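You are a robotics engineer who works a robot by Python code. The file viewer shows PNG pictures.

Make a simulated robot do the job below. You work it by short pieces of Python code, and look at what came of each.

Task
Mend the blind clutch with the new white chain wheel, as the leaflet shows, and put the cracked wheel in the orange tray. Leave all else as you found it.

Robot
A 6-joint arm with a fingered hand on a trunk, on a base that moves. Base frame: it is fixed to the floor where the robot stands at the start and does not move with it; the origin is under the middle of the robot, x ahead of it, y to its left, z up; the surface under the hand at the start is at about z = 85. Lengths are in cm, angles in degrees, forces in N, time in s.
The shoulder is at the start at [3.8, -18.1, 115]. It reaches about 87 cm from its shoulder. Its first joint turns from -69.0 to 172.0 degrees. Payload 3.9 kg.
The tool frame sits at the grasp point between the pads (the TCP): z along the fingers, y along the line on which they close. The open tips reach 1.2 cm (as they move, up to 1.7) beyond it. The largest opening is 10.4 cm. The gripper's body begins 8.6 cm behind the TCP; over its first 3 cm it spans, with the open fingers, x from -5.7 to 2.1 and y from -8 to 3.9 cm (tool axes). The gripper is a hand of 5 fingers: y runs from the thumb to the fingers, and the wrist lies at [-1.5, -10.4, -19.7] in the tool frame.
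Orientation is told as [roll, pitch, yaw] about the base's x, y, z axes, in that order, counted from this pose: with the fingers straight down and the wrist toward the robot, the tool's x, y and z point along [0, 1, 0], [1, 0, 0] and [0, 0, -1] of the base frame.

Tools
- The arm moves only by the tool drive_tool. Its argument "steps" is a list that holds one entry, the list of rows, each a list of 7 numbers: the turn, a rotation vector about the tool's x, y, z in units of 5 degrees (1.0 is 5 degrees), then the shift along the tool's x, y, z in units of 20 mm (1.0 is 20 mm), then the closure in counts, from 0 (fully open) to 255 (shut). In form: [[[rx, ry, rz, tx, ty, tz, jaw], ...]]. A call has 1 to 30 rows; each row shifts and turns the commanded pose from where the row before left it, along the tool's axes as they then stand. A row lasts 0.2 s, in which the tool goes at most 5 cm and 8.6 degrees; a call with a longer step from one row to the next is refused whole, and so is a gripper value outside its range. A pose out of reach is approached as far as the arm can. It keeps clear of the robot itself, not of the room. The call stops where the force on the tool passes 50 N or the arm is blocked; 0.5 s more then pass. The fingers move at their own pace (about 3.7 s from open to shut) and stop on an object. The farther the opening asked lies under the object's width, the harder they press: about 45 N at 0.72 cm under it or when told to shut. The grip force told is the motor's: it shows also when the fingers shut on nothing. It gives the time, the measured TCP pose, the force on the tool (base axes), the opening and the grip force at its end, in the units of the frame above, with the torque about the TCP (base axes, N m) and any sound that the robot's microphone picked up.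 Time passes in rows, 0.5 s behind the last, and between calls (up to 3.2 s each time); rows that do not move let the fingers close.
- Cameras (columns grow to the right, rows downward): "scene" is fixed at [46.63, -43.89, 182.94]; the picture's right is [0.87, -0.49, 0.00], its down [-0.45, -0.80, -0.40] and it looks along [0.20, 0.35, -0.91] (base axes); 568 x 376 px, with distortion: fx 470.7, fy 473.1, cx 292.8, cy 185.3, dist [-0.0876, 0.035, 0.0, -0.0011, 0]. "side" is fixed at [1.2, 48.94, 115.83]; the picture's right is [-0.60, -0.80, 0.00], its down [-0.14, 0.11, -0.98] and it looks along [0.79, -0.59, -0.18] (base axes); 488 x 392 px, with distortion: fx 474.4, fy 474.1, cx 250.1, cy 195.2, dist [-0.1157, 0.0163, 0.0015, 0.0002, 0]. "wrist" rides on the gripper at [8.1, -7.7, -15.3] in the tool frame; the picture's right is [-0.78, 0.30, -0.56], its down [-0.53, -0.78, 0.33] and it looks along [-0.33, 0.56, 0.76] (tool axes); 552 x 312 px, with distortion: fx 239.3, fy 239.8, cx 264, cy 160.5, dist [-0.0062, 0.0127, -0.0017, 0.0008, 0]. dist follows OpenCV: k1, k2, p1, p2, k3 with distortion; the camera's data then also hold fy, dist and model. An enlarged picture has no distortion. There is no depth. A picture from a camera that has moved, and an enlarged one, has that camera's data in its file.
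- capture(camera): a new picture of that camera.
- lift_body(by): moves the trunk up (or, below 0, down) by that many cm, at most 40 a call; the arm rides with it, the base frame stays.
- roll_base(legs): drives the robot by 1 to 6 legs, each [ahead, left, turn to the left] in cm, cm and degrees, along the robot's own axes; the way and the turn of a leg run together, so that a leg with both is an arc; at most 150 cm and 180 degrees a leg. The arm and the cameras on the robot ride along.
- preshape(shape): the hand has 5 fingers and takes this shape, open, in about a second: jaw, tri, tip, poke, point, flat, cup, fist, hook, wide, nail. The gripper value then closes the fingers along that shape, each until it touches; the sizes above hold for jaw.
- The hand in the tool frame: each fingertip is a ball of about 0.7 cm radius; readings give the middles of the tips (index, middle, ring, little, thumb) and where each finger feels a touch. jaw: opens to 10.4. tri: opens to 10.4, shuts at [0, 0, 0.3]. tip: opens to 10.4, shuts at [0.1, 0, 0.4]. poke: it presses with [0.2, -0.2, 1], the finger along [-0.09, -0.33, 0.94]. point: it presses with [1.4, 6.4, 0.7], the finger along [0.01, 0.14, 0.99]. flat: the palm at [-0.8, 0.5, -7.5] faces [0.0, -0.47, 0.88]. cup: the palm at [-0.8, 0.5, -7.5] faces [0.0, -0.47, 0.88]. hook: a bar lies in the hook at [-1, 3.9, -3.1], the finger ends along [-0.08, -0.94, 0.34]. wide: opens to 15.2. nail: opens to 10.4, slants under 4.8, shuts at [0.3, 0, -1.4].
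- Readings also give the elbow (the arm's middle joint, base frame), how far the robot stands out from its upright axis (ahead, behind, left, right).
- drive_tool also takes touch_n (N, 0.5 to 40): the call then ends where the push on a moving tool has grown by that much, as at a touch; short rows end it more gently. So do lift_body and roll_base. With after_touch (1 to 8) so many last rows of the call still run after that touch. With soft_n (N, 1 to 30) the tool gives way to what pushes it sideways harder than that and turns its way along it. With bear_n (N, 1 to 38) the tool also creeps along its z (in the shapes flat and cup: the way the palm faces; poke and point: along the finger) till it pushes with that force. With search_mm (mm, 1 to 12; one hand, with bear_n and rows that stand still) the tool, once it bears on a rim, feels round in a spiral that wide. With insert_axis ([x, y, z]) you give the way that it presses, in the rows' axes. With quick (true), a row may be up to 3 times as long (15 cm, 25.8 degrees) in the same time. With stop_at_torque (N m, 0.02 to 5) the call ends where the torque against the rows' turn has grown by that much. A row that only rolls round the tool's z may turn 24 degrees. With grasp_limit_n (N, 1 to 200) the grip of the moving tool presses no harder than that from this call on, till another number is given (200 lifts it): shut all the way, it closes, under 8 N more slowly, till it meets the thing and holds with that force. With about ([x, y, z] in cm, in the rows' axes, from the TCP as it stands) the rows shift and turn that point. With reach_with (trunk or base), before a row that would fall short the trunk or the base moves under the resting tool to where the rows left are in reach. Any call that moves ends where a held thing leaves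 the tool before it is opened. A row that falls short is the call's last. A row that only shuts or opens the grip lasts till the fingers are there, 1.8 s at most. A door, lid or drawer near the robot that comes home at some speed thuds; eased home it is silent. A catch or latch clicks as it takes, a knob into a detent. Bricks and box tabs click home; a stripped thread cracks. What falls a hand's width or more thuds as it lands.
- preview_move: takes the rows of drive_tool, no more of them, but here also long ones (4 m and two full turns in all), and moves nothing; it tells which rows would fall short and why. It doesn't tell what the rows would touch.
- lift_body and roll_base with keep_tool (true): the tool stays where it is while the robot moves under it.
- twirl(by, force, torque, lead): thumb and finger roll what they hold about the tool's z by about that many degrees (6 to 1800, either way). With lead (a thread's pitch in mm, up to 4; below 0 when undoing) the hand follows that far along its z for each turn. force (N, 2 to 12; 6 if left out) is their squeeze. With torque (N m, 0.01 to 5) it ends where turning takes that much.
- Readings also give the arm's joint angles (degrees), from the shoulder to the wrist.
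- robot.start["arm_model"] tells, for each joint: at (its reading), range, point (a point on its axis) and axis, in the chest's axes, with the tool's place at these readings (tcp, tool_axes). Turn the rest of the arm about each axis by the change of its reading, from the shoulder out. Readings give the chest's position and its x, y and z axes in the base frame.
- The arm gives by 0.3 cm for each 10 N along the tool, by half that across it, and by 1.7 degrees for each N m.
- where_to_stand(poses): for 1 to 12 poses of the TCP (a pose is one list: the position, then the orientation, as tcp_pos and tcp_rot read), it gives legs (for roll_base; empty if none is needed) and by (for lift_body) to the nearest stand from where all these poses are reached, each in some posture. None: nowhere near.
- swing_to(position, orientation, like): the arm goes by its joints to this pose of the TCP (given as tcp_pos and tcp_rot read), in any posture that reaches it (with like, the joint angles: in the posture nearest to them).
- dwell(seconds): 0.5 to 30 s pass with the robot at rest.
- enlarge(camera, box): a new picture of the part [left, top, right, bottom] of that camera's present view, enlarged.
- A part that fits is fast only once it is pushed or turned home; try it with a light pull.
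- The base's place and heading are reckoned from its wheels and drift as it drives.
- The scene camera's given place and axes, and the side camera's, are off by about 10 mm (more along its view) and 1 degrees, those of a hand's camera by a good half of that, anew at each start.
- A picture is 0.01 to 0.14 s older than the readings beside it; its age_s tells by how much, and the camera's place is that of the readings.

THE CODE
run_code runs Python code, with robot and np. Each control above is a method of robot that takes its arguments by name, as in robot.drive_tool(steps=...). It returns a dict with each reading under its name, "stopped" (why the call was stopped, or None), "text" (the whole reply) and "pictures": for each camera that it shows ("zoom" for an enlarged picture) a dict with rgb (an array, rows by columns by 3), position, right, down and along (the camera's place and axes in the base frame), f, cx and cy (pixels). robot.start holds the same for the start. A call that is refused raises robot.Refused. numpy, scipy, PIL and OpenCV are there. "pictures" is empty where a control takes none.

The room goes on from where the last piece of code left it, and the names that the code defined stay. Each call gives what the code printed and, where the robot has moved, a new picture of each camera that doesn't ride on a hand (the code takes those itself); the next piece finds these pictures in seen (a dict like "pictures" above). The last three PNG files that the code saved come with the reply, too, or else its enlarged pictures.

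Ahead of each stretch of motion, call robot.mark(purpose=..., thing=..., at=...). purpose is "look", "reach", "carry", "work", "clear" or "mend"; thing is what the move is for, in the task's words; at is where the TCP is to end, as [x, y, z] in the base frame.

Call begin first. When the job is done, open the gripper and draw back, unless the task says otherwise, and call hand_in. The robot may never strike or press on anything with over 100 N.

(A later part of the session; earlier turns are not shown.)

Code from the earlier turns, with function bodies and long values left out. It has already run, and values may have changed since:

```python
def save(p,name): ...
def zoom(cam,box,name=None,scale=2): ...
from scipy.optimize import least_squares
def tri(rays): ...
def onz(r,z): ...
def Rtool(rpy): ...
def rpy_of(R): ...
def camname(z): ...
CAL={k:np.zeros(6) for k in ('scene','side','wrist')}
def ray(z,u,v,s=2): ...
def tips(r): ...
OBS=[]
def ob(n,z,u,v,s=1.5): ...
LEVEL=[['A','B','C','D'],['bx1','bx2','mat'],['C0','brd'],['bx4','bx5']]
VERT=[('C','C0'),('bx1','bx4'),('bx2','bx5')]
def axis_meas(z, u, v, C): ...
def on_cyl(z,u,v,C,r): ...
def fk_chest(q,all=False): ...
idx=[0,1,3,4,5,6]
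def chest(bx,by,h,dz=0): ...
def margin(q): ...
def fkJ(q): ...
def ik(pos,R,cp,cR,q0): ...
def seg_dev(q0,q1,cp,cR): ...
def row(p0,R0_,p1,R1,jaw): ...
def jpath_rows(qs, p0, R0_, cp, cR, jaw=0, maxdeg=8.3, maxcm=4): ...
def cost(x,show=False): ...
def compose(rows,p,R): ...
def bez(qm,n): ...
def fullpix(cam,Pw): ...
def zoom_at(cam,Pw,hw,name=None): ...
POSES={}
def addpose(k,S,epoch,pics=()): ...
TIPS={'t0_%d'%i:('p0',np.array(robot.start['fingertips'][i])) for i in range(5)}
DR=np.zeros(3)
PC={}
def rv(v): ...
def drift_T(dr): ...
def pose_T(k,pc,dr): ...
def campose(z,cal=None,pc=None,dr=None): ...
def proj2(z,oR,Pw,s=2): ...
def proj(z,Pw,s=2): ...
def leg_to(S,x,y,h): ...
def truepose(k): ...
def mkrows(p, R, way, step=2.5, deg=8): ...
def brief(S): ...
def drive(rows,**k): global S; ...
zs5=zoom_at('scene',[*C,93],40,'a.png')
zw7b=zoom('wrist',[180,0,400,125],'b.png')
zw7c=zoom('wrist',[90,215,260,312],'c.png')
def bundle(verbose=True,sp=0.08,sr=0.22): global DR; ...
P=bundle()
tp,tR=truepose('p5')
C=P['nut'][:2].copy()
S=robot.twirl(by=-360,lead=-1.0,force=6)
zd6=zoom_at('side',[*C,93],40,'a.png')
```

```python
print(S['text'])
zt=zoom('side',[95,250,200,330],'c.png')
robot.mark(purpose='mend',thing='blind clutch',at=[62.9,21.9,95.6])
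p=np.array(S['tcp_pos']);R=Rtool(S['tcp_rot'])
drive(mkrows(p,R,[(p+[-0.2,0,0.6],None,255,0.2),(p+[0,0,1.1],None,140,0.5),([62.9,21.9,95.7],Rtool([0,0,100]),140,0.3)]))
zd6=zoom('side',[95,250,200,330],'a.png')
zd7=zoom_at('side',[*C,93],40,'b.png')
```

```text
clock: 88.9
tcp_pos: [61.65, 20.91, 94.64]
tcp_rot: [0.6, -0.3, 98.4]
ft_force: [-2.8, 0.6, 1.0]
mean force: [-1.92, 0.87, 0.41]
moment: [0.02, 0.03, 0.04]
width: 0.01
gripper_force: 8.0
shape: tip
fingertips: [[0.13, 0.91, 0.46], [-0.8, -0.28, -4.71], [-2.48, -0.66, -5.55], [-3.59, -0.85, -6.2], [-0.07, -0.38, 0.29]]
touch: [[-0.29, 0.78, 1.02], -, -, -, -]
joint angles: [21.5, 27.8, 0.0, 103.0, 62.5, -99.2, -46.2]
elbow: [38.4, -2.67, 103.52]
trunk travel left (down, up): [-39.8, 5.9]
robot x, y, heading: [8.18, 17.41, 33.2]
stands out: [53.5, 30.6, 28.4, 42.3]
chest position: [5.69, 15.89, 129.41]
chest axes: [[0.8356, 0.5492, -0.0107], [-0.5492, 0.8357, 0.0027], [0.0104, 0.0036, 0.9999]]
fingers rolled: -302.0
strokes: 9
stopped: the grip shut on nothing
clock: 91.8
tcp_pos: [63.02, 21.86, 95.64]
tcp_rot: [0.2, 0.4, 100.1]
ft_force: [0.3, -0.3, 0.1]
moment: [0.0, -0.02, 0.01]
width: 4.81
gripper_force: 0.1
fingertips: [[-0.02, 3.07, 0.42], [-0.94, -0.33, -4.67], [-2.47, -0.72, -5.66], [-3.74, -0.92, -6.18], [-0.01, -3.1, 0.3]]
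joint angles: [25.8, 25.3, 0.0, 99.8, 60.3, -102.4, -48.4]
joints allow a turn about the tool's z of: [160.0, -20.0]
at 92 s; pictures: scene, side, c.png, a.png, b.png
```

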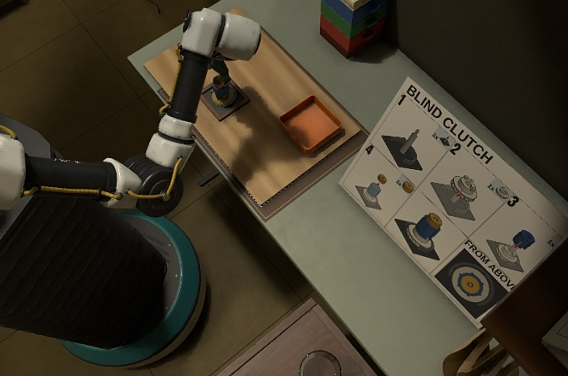

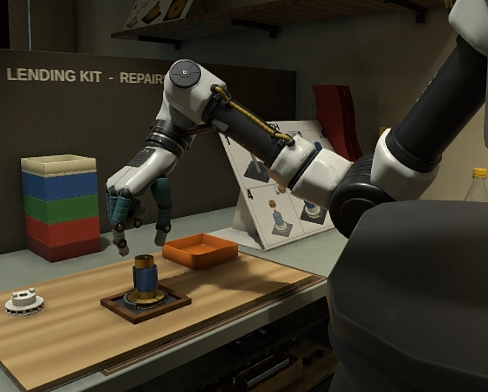

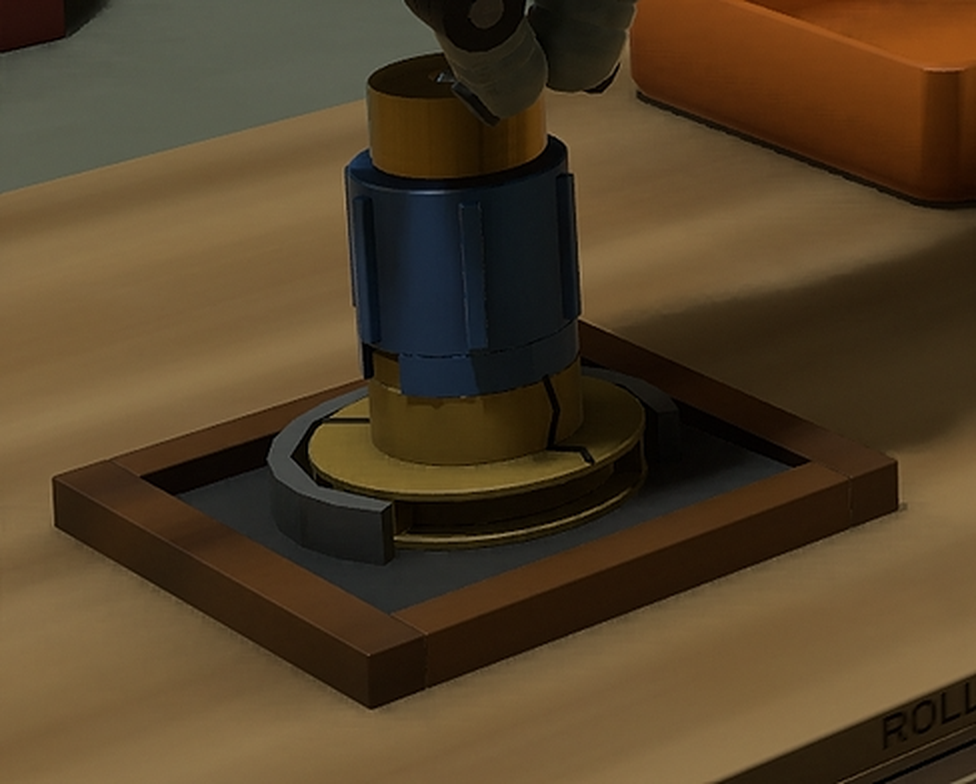

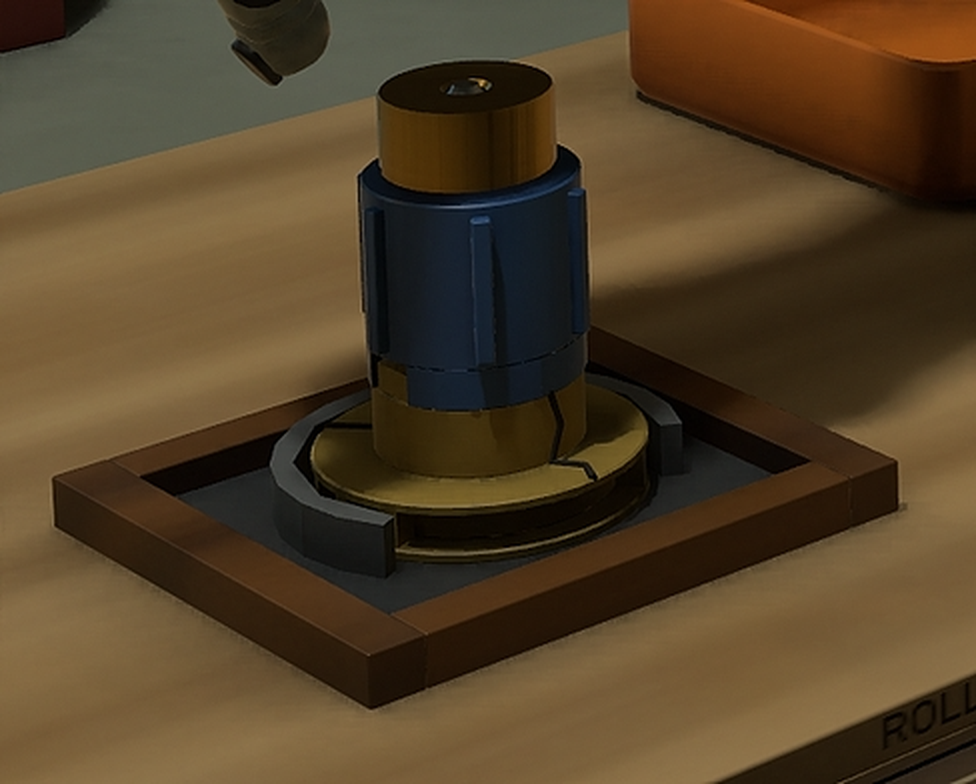

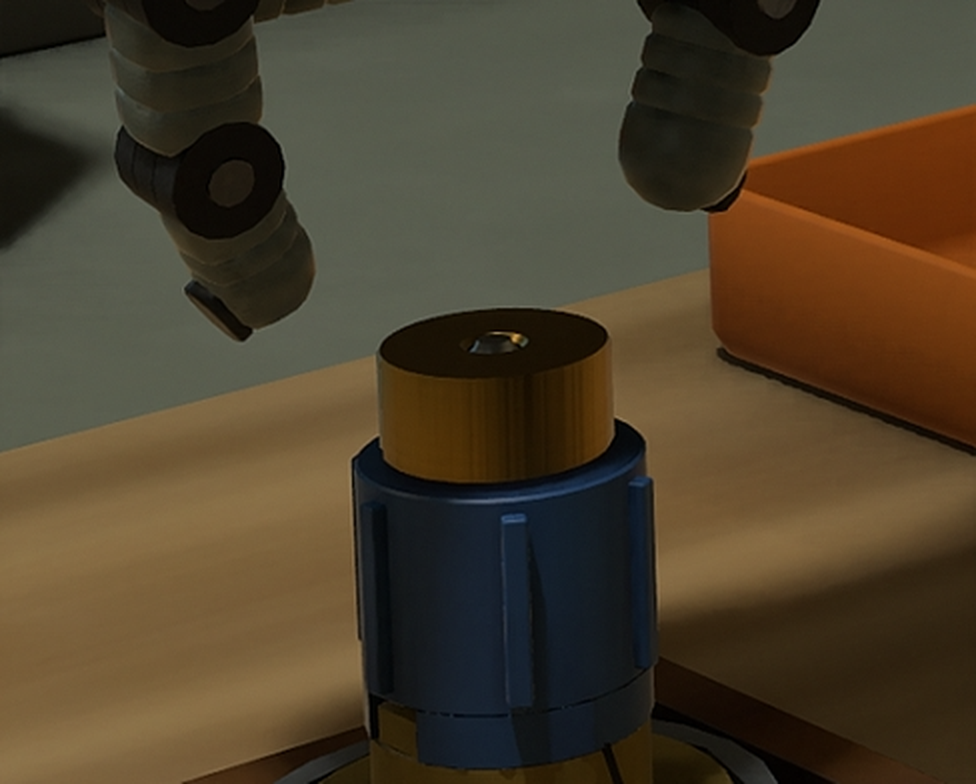

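```python
cp=np.array(S['chest position']); cR=np.array(S['chest axes']).T; q=np.array(S['joint angles'])
for yaw in range(115,-80,-15):
    q,e=ik([62.9,21.8,93.8],Rtool([0,0,yaw]),cp,cR,q); print(yaw,q[idx].round(0),round(e,1),margin(q).min().round(0),np.linalg.svd(fkJ(q)[2])[1][-1].round(1),(cp+cR@fkJ(q)[3][2]).round(0))
zw9=zoom_at('wrist',[*C,89.5],120,'a.png'); print({n:proj(zw9,P[n]).round(0).tolist() for n in ('A','B','C','C0','D','nut')})
zw9b=zoom_at('wrist',P['nut'],46,'b.png')
zl=zoom('side',[232,132,282,182],'c.png')
S9=S
```

```text
115 [  30.   23.   90.   62. -109.  -65.] 0.0 6.0 8.6 [ 41.   2. 104.]
100 [  25.   25.   97.   59. -100.  -51.] 0.0 15.0 8.7 [ 39.  -0. 103.]
85 [ 20.  25. 104.  53. -93. -37.] 0.0 22.0 8.4 [ 37.  -2. 102.]
70 [ 16.  23. 109.  43. -89. -23.] 0.0 26.0 8.0 [ 35.  -2. 101.]
55 [ 14.  18. 112.  30. -88. -11.] 0.0 27.0 7.8 [ 33.  -0. 100.]
40 [ 13.  12. 113.  15. -88.  -1.] 0.0 27.0 7.9 [31.  3. 98.]
25 [ 14.   5. 112.  -0. -89.   9.] 0.0 26.0 8.3 [29.  6. 98.]
10 [ 15.  -1. 109. -14. -89.  19.] 0.0 22.0 8.9 [28.  9. 98.]
-5 [ 17.  -5. 105. -27. -90.  31.] 0.0 18.0 9.5 [27. 12. 99.]
-20 [ 19.  -8. 100. -37. -93.  44.] 0.0 15.0 10.2 [27. 14. 99.]
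-35 [ 22. -10.  93. -44. -98.  58.] 0.0 13.0 11.0 [ 28.  16. 100.]
-50 [  26.  -10.   86.  -48. -104.   72.] 0.0 11.0 11.8 [ 30.  17. 101.]
-65 [  30.  -10.   79.  -48. -111.   86.] 0.0 4.0 11.1 [ 32.  18. 103.]
{'A': [730.0, 235.0], 'B': [588.0, 638.0], 'C': [193.0, 461.0], 'C0': [185.0, 462.0], 'D': [433.0, 49.0], 'nut': [652.0, 284.0]}
at 92 s; pictures: a.png, b.png, c.png
```

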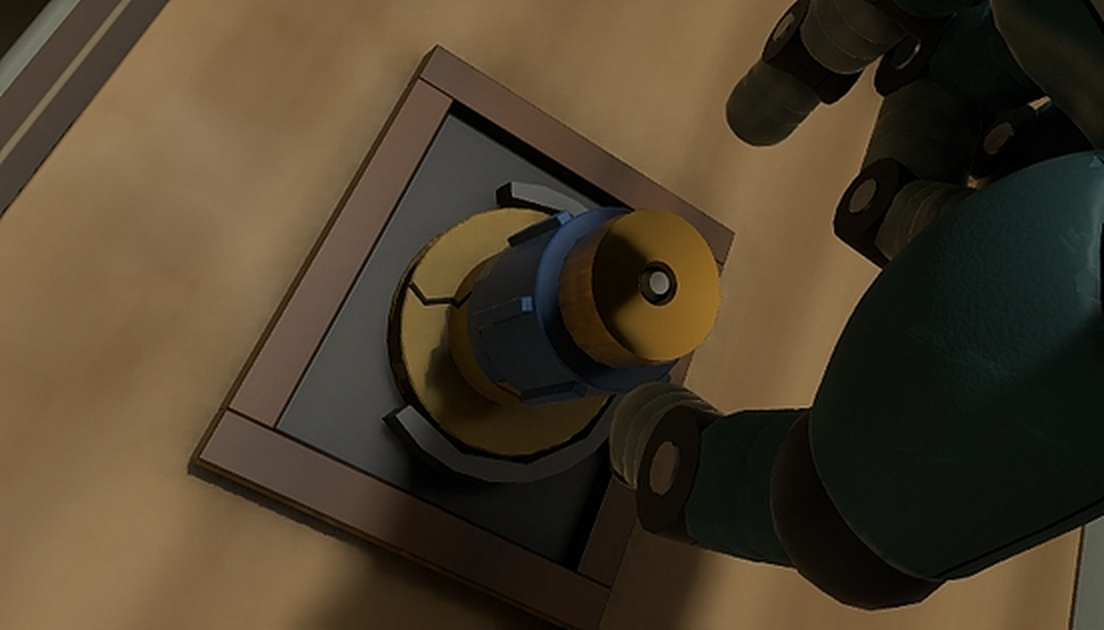

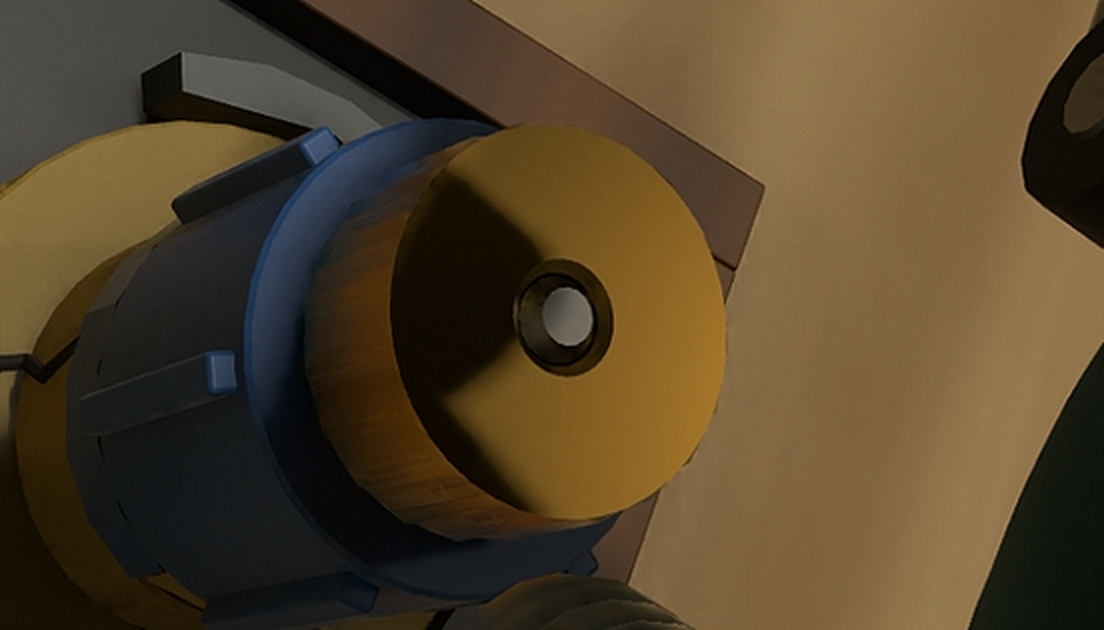

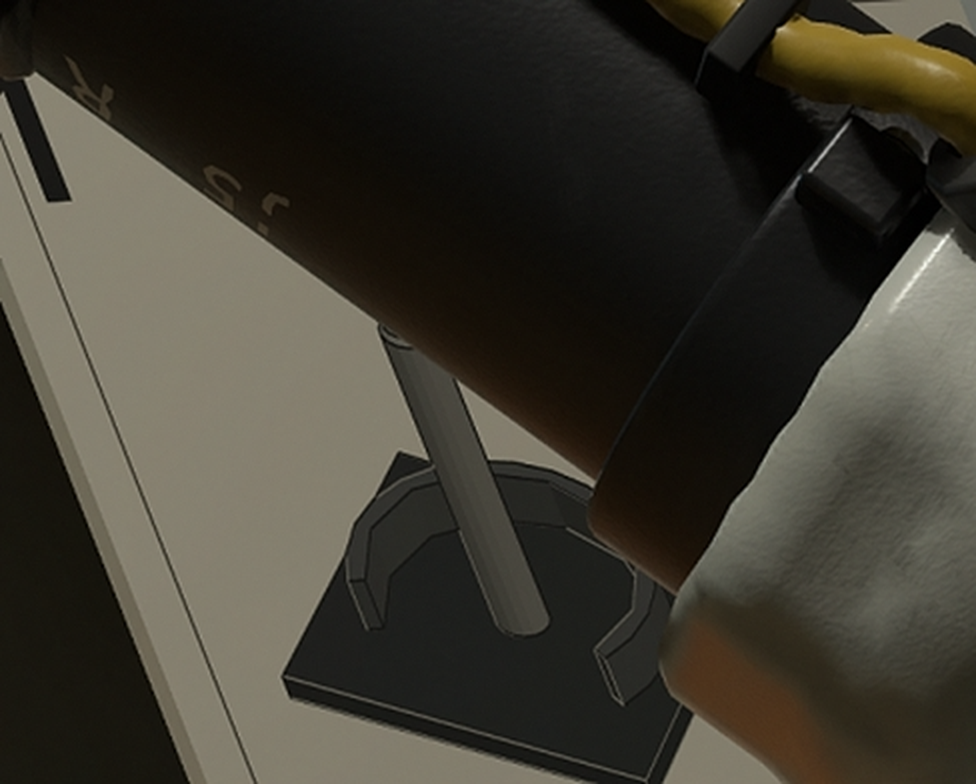

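```python
addpose('p6',S9,1,[zw9,zw9b])
for i in (0,4): TIPS['t6_%d'%i]=('p6',np.array(S9['fingertips'][i]))
ob('t6_0',zd7,255,268,4); ob('t6_4',zd7,684,146,3); ob('t6_0',zw9,761,111,3)
for n,u,v in [('A',734,234),('D',437,45),('C',197,457)]: ob(n,zw9,u,v)
ob('A',zw9b,765,186,2); ob('nut2',zw9b,563,317,2); ob('nut2',zd7,494,343)
P=bundle(False); tp,tR=truepose('p6'); print(tp,rpy_of(tR),P['nut'],P['nut2'],DR); C=P['nut2'][:2].copy(); ZN=P['nut'][2]
robot.mark(purpose='reach',thing='brass nut of the blind clutch',at=[62.9,21.8,93.5])
r=robot.preshape(shape='tri'); print(r['fingertips'])
CP=np.array([*C,95.6]); CR=Rtool([0,0,-45])
drive(mkrows(tp,tR,[((9*tp+CP)/10,Rtool([0,0,93]),130),(CP,CR,130)],deg=8)[:1]+mkrows((9*tp+CP)/10,Rtool([0,0,93]),[(CP,CR,130)],deg=14))
zd8=zoom_at('side',[*C,93],40,'a.png')
zw10=zoom_at('wrist',[*C,89.5],120,'b.png'); print({n:proj(zw10,P[n]).round(0).tolist() for n in ('A','B','C','C0','D','nut2')})
zs8=zoom_at('scene',[*C,93],40,'c.png')
```

```text
[63.148 21.793 95.588] [ 0.301  0.506 99.963] [63.036 21.761 93.58 ] [63.09  21.734 93.568] [ 0.143 -0.022 -0.183]
[[0.79, 5.44, 0.4], [-0.85, 5.57, 0.38], [-2.47, -0.72, -5.66], [-3.74, -0.92, -6.18], [-0.04, -5.84, 0.26]]
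clock: 95.5
tcp_pos: [62.98, 21.9, 95.73]
tcp_rot: [0.5, 0.1, -45.3]
ft_force: [0.6, -0.4, 0.0]
moment: [-0.02, 0.01, -0.02]
width: 5.0
gripper_force: 0.0
fingertips: [[0.95, 3.31, 0.32], [-0.89, 3.34, 0.44], [-2.43, -0.7, -5.49], [-3.76, -0.77, -6.19], [0.05, -3.27, 0.21]]
joint angles: [25.6, -10.5, 0.0, 91.5, -47.9, -103.8, 65.2]
joints allow a turn about the tool's z of: [20.0, -170.0]
{'A': [197.0, 249.0], 'B': [581.0, 78.0], 'C': [746.0, 396.0], 'C0': [727.0, 400.0], 'D': [404.0, 665.0], 'nut2': [649.0, 282.0]}
at 95 s; pictures: scene, side, a.png, b.png, c.png
```

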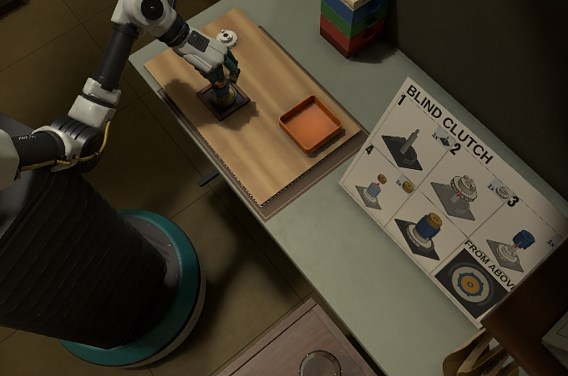

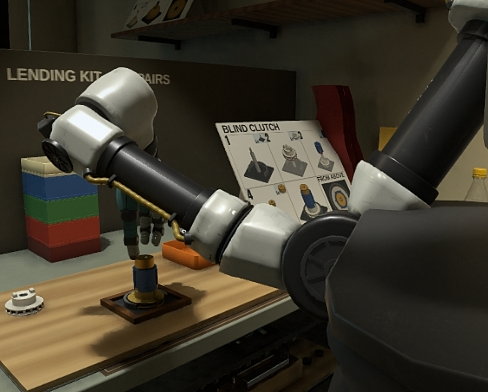

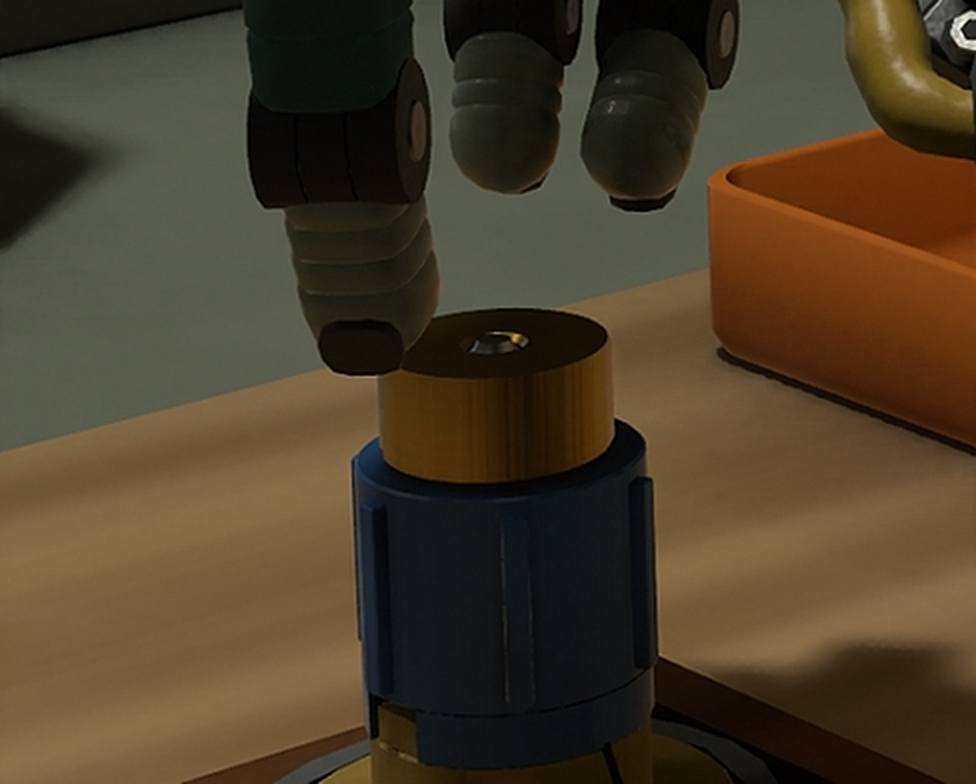

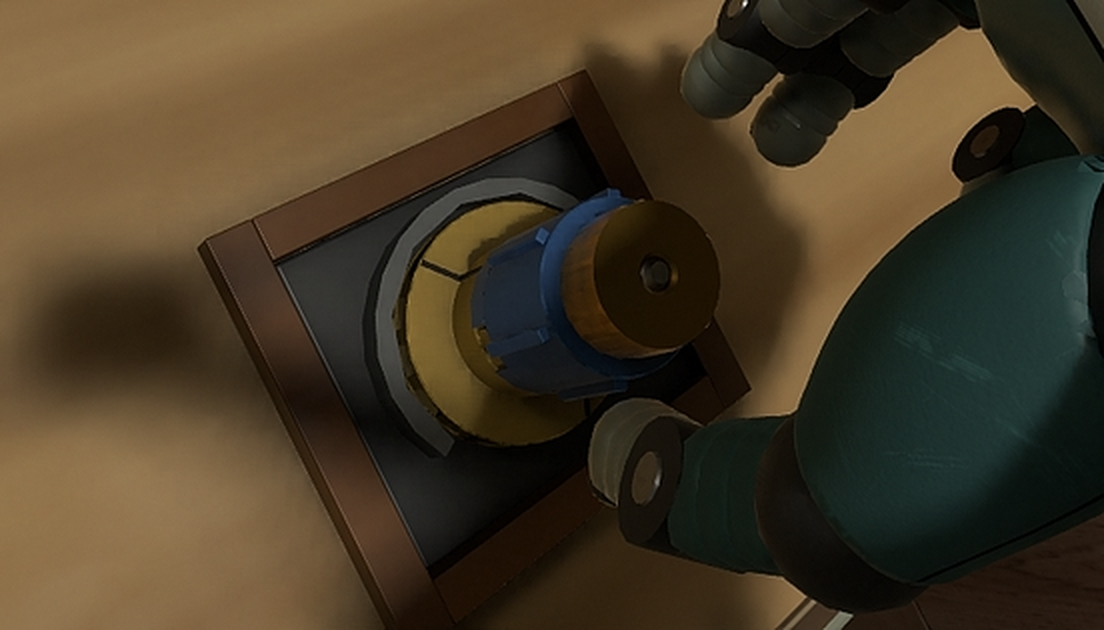

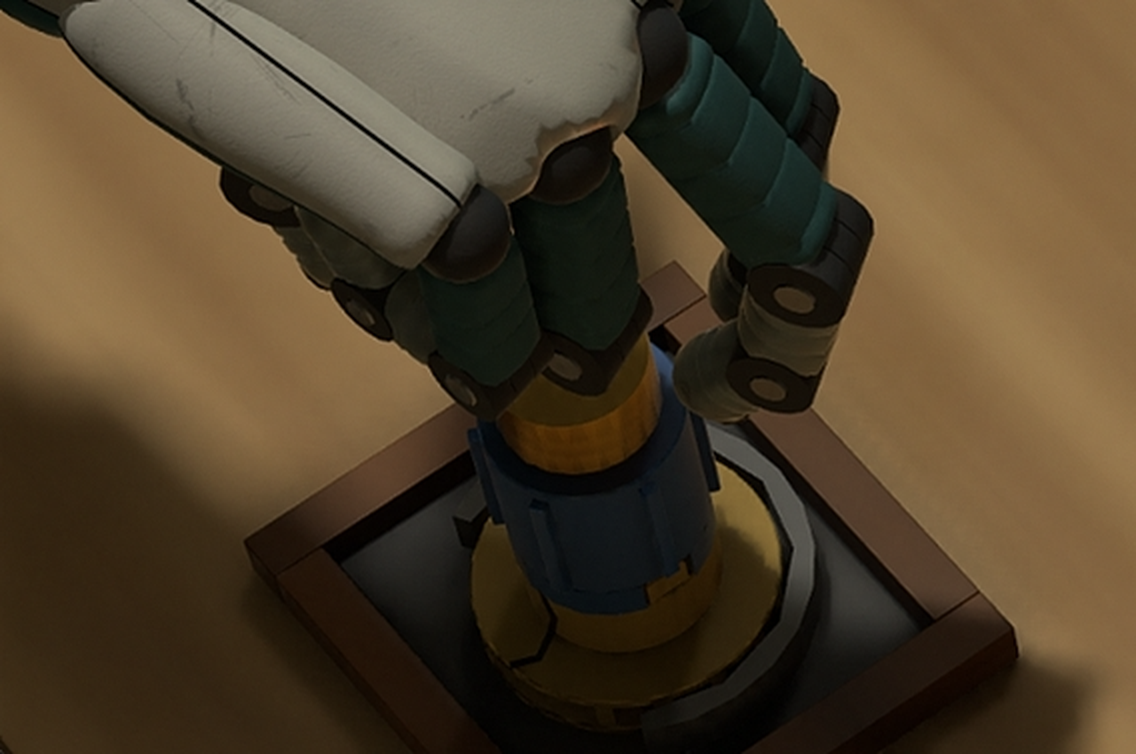

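```python
addpose('p7',S,1,[zw10])
for i in (0,1,4): TIPS['t7_%d'%i]=('p7',np.array(S['fingertips'][i]))
ob('t7_0',zd8,504,138,2); ob('t7_1',zd8,636,145,2); ob('t7_0',zw10,715,85,3); ob('t7_1',zw10,786,130,3); ob('t7_1',zs8,715,379,3)
for n,u,v in [('A',205,240),('B',586,70),('C',751,389),('nut2',656,273)]: ob(n,zw10,u,v)
P=bundle(); tp,tR=truepose('p7'); print(tp,rpy_of(tR),P['nut2']); C=P['nut2'][:2].copy(); ZN=P['nut'][2]
for k in ('p4','p5','p6'): a,b=truepose(k); print(k,a,rpy_of(b))
```

```text
{'scene': array([ 0.752,  0.096,  0.088, -0.425, -1.057,  0.473]), 'side': array([-0.184,  0.203, -0.235, -0.444,  0.245, -0.561]), 'wrist': array([ 0.042, -0.193,  0.067, -0.621, -0.279, -0.252])} [0.051 0.064 0.067 0.16  0.131 0.184] drift [ 0.084 -0.007 -0.213] [0.116 0.096 0.186]
{'p0': array([-0.104, -0.003, -0.028,  0.047, -0.041, -0.008]), 'p1': array([ 0.004,  0.001,  0.003, -0.012, -0.017,  0.026]), 'p2': array([ 0.086,  0.004, -0.057, -0.014, -0.128, -0.116]), 'p3': array([ 0.023,  0.035,  0.08 , -0.114,  0.03 , -0.012]), 'p4': array([-0.014,  0.024,  0.088, -0.008, -0.033, -0.019]), 'p5': array([ 0.081, -0.071,  0.05 ,  0.001, -0.065,  0.007]), 'p6': array([ 0.001, -0.06 , -0.032, -0.127,  0.062,  0.049]), 'p7': array([-0.096,  0.069, -0.097,  0.126,  0.045, -0.03 ])}
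nut [62.997 21.744 93.603] [0.106 0.088 0.049]
wh [71.591 37.38  88.323] [0.162 0.134 0.067]
A [66.763 27.464 87.046] [0.128 0.106 0.063]
C0 [59.266 16.014 86.201] [0.098 0.082 0.067]
bx1 [94.152 27.766 84.982] [0.172 0.168 0.103]
[('t0_4', 'sc', [-6.6, -13.1]), ('t0_0', 'wr', [-1.0, -10.5]), ('t0_1', 'wr', [-3.9, -8.8]), ('t2_4', 'wr', [8.1, -4.4]), ('wh', 'wr', [1.9, 1.3]), ('t4_0', 'wr', [3.2, -3.3]), ('nut', 'si', [2.2, 0.7]), ('t6_0', 'wr', [0.3, 7.1])]
[62.969 21.964 95.633] [  0.557   0.222 -45.543] [63.044 21.718 93.594]
p4 [63.02  21.858 95.948] [-0.034 -0.504 68.768]
p5 [63.075 21.613 93.46 ] [ 0.139  0.176 69.393]
p6 [63.105 21.794 95.608] [ 0.284  0.514 99.937]
at 95 s; pictures: none, as the robot has not moved
```

```python
CP=np.array([*C,93.47]); CR=Rtool([0,0,-45])
drive(mkrows(tp,tR,[(CP,CR,130,0.8)])+[[0,0,0,0,0,0,130],[0,0,0,0,0,0,255],[0,0,0,0,0,0,255]],grasp_limit_n=25)
zd9=zoom_at('side',[*C,93],40,'a.png')
zw11=zoom_at('wrist',[*C,91],90,'b.png')
if 2.2<S['width']<3.0 and np.linalg.norm(S['ft_force'])<8:
    robot.mark(purpose='work',thing='brass nut of the blind clutch',at=[62.9,21.8,94.8])
    drive([[0,0,-1,0,0,0,255]]*5,stop_at_torque=1.0)
    zd10=zoom_at('side',[*C,93],40,'c.png')
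```

```text
clock: 98.7
tcp_pos: [63.04, 21.59, 93.52]
tcp_rot: [-0.1, 0.1, -44.6]
ft_force: [0.7, 1.4, 0.6]
mean force: [0.29, 0.21, -0.15]
moment: [-0.02, 0.03, 0.05]
width: 1.81
gripper_force: 17.6
fingertips: [[0.82, 1.5, 0.33], [-0.81, 1.51, 0.23], [-2.43, -0.79, -6.29], [-3.58, -0.89, -6.79], [-0.01, -1.94, 0.37]]
touch: [[0.71, 1.18, 0.39], [-0.74, 1.16, 0.26], -, -, [0.21, -1.38, 0.23]]
joint angles: [23.9, -10.0, 0.0, 89.8, -46.9, -101.3, 66.6]
joints allow a turn about the tool's z of: [20.0, -170.0]
at 99 s; pictures: scene, side, a.png, b.png
```

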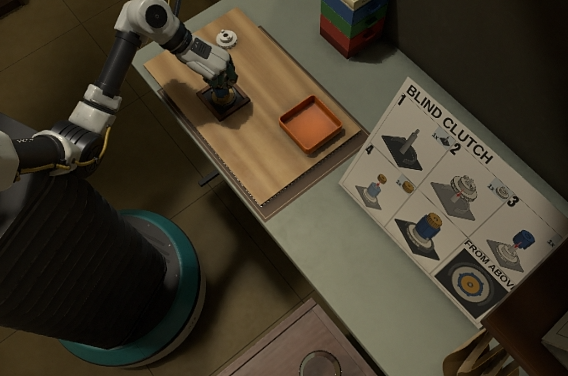

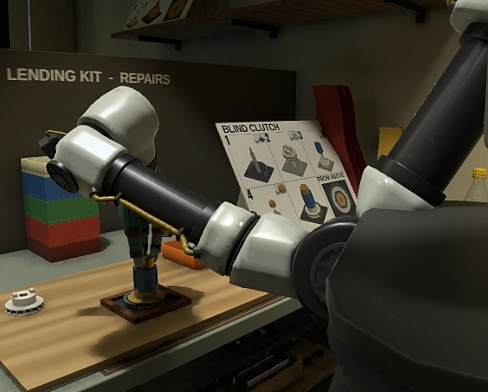

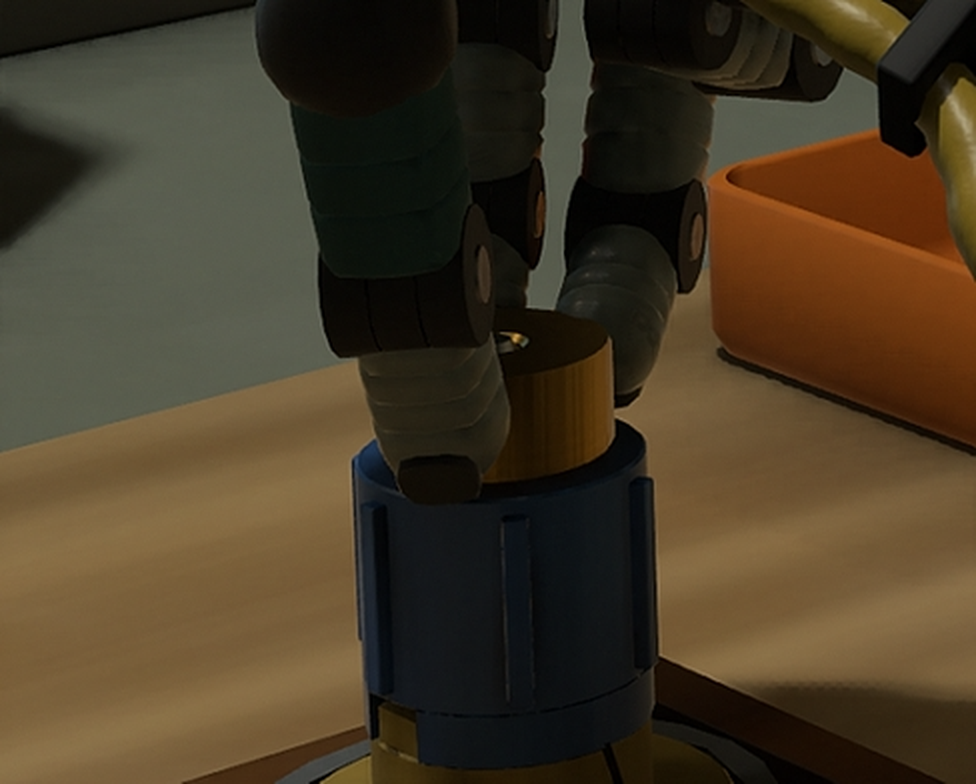

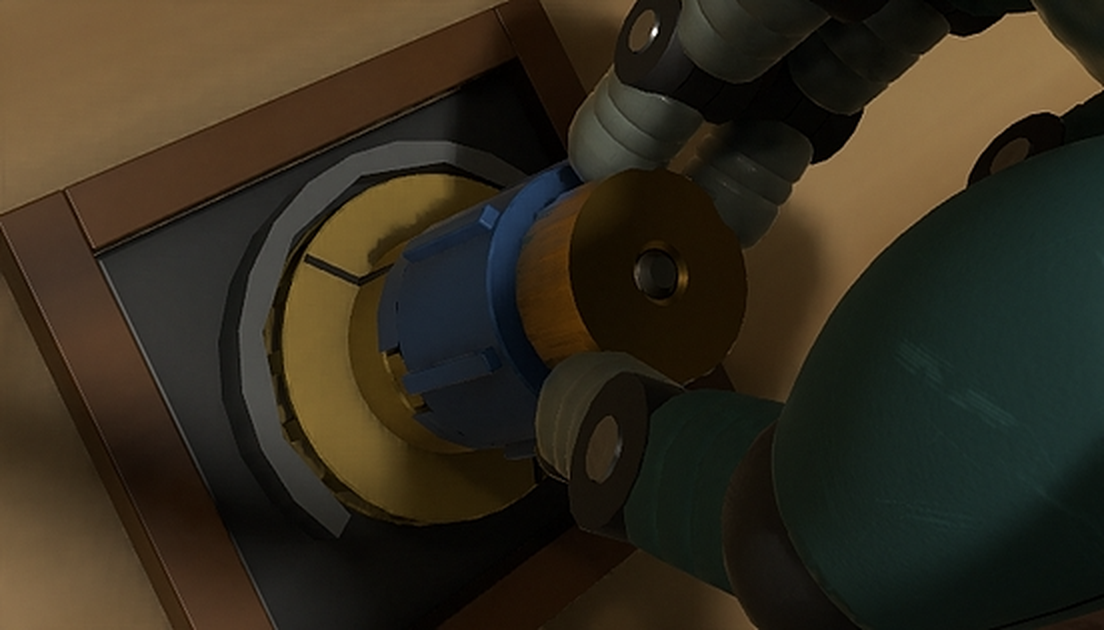

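```python
robot.mark(purpose='work',thing='brass nut of the blind clutch',at=[62.9,21.8,94.8])
drive([[0,0,-1,0,0,0,255]]*6,stop_at_torque=1.0)
zd10=zoom_at('side',[*C,93],40,'a.png')
zw12=zoom_at('wrist',[*C,91],90,'b.png')
```

```text
clock: 100.3
tcp_pos: [62.96, 21.43, 93.55]
tcp_rot: [-0.4, -0.1, -14.8]
ft_force: [0.4, -3.5, 0.0]
moment: [-0.06, -0.01, -0.27]
width: 1.57
gripper_force: 24.9
fingertips: [[0.96, 1.53, 0.39], [-1.06, 1.37, 0.32], [-2.44, -0.4, -6.55], [-3.7, -0.51, -6.97], [0.66, -1.77, 0.36]]
touch: [[0.85, 1.27, 0.49], [-0.62, 0.95, 0.9], -, -, [0.63, -1.25, 0.35]]
joint angles: [17.4, -7.4, 0.0, 102.1, -34.3, -91.3, 39.0]
joints allow a turn about the tool's z of: [50.0, -140.0]
at 100 s; pictures: scene, side, a.png, b.png
```

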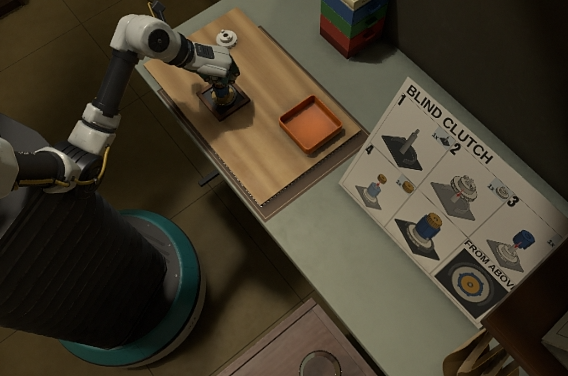

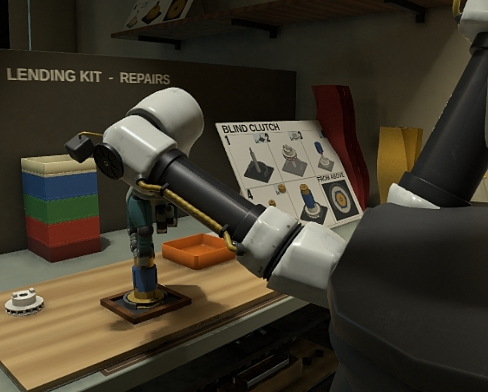

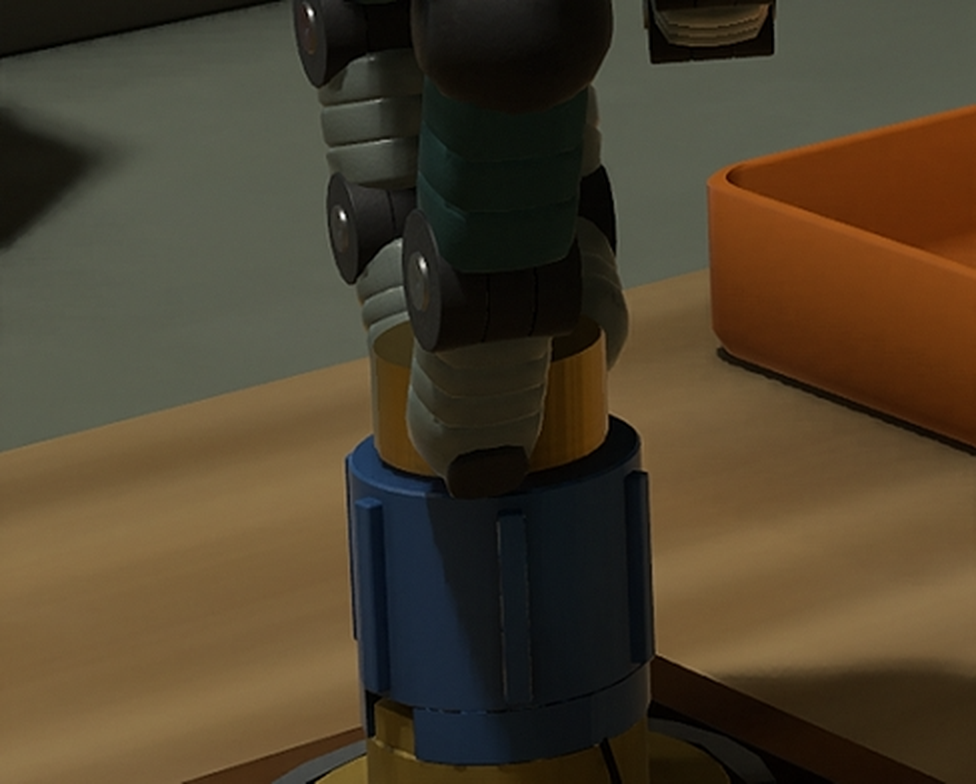

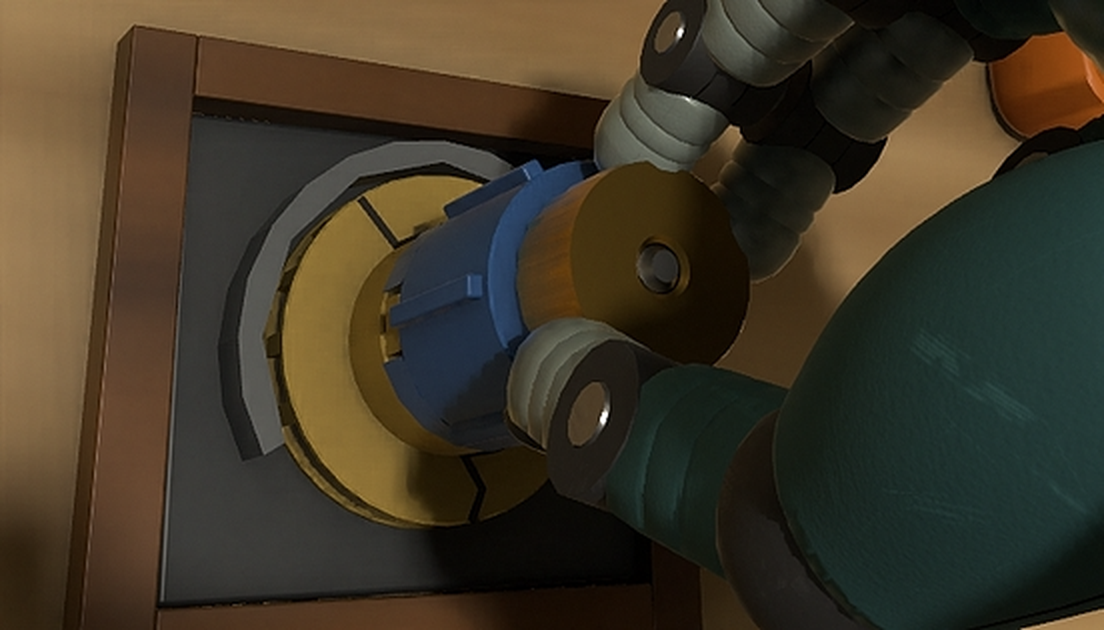

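```python
drive([[0,0,0,0,0,0,255]]+[[0,0,-0.8,0,0,0,255]]*5,stop_at_torque=0.8,grasp_limit_n=45)
zd10=zoom_at('side',[*C,93],40,'a.png')
zw12=zoom_at('wrist',[*C,91],90,'b.png')
```

```text
clock: 102.0
tcp_pos: [62.91, 21.7, 93.69]
tcp_rot: [0.2, -0.2, 5.8]
ft_force: [-1.4, 1.4, 0.2]
moment: [0.05, -0.06, 0.03]
width: 1.14
gripper_force: 45.0
fingertips: [[0.99, 1.09, 0.32], [-0.84, 1.75, 0.35], [-2.44, -0.4, -6.55], [-3.7, -0.51, -6.97], [-0.78, -1.59, 0.09]]
touch: [[0.78, 0.76, 0.3], [-0.76, 1.26, 0.46], -, -, [-0.77, -1.22, 0.15]]
joint angles: [14.4, -2.0, 0.0, 109.1, -18.1, -88.7, 22.2]
joints allow a turn about the tool's z of: [70.0, -120.0]
at 102 s; pictures: scene, side, a.png, b.png
```

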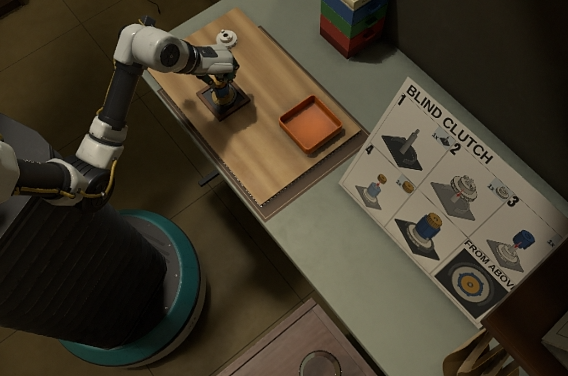

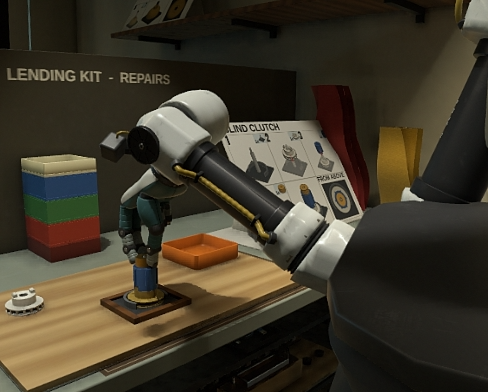

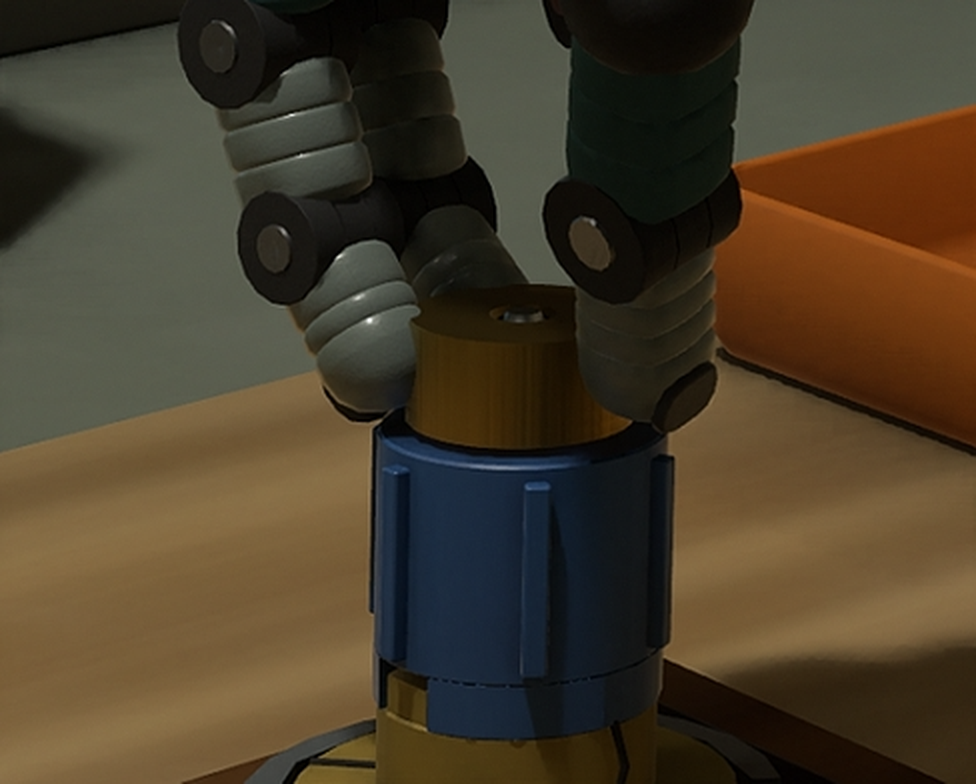

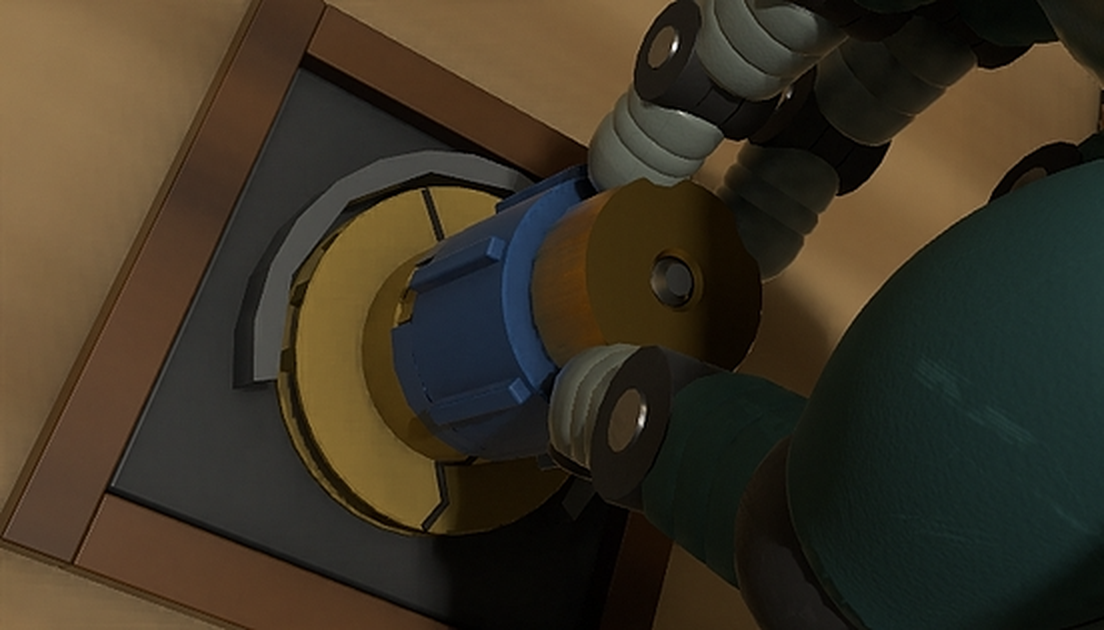

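```python
drive([[0,0,0,0,0,0,255],[0,0,0,0,0,0,255],[0,0,0,0,0,0,155]],grasp_limit_n=9)
zd10=zoom_at('side',[*C,93],40,'a.png')
zd11=zoom('side',[95,250,200,330],'b.png')
```

```text
clock: 104.3
tcp_pos: [62.94, 21.6, 93.55]
tcp_rot: [0.1, 0.2, 5.7]
ft_force: [-0.3, 0.4, 0.2]
mean force: [0.47, -0.46, 0.05]
moment: [-0.02, -0.02, -0.01]
width: 4.25
gripper_force: 0.0
fingertips: [[0.79, 2.79, 0.42], [-0.86, 2.78, 0.41], [-2.49, -0.71, -5.58], [-3.66, -0.82, -6.27], [0.08, -2.92, 0.34]]
joint angles: [14.5, -1.9, 0.0, 108.8, -18.1, -89.0, 22.3]
joints allow a turn about the tool's z of: [70.0, -120.0]
at 104 s; pictures: scene, side, a.png, b.png
```

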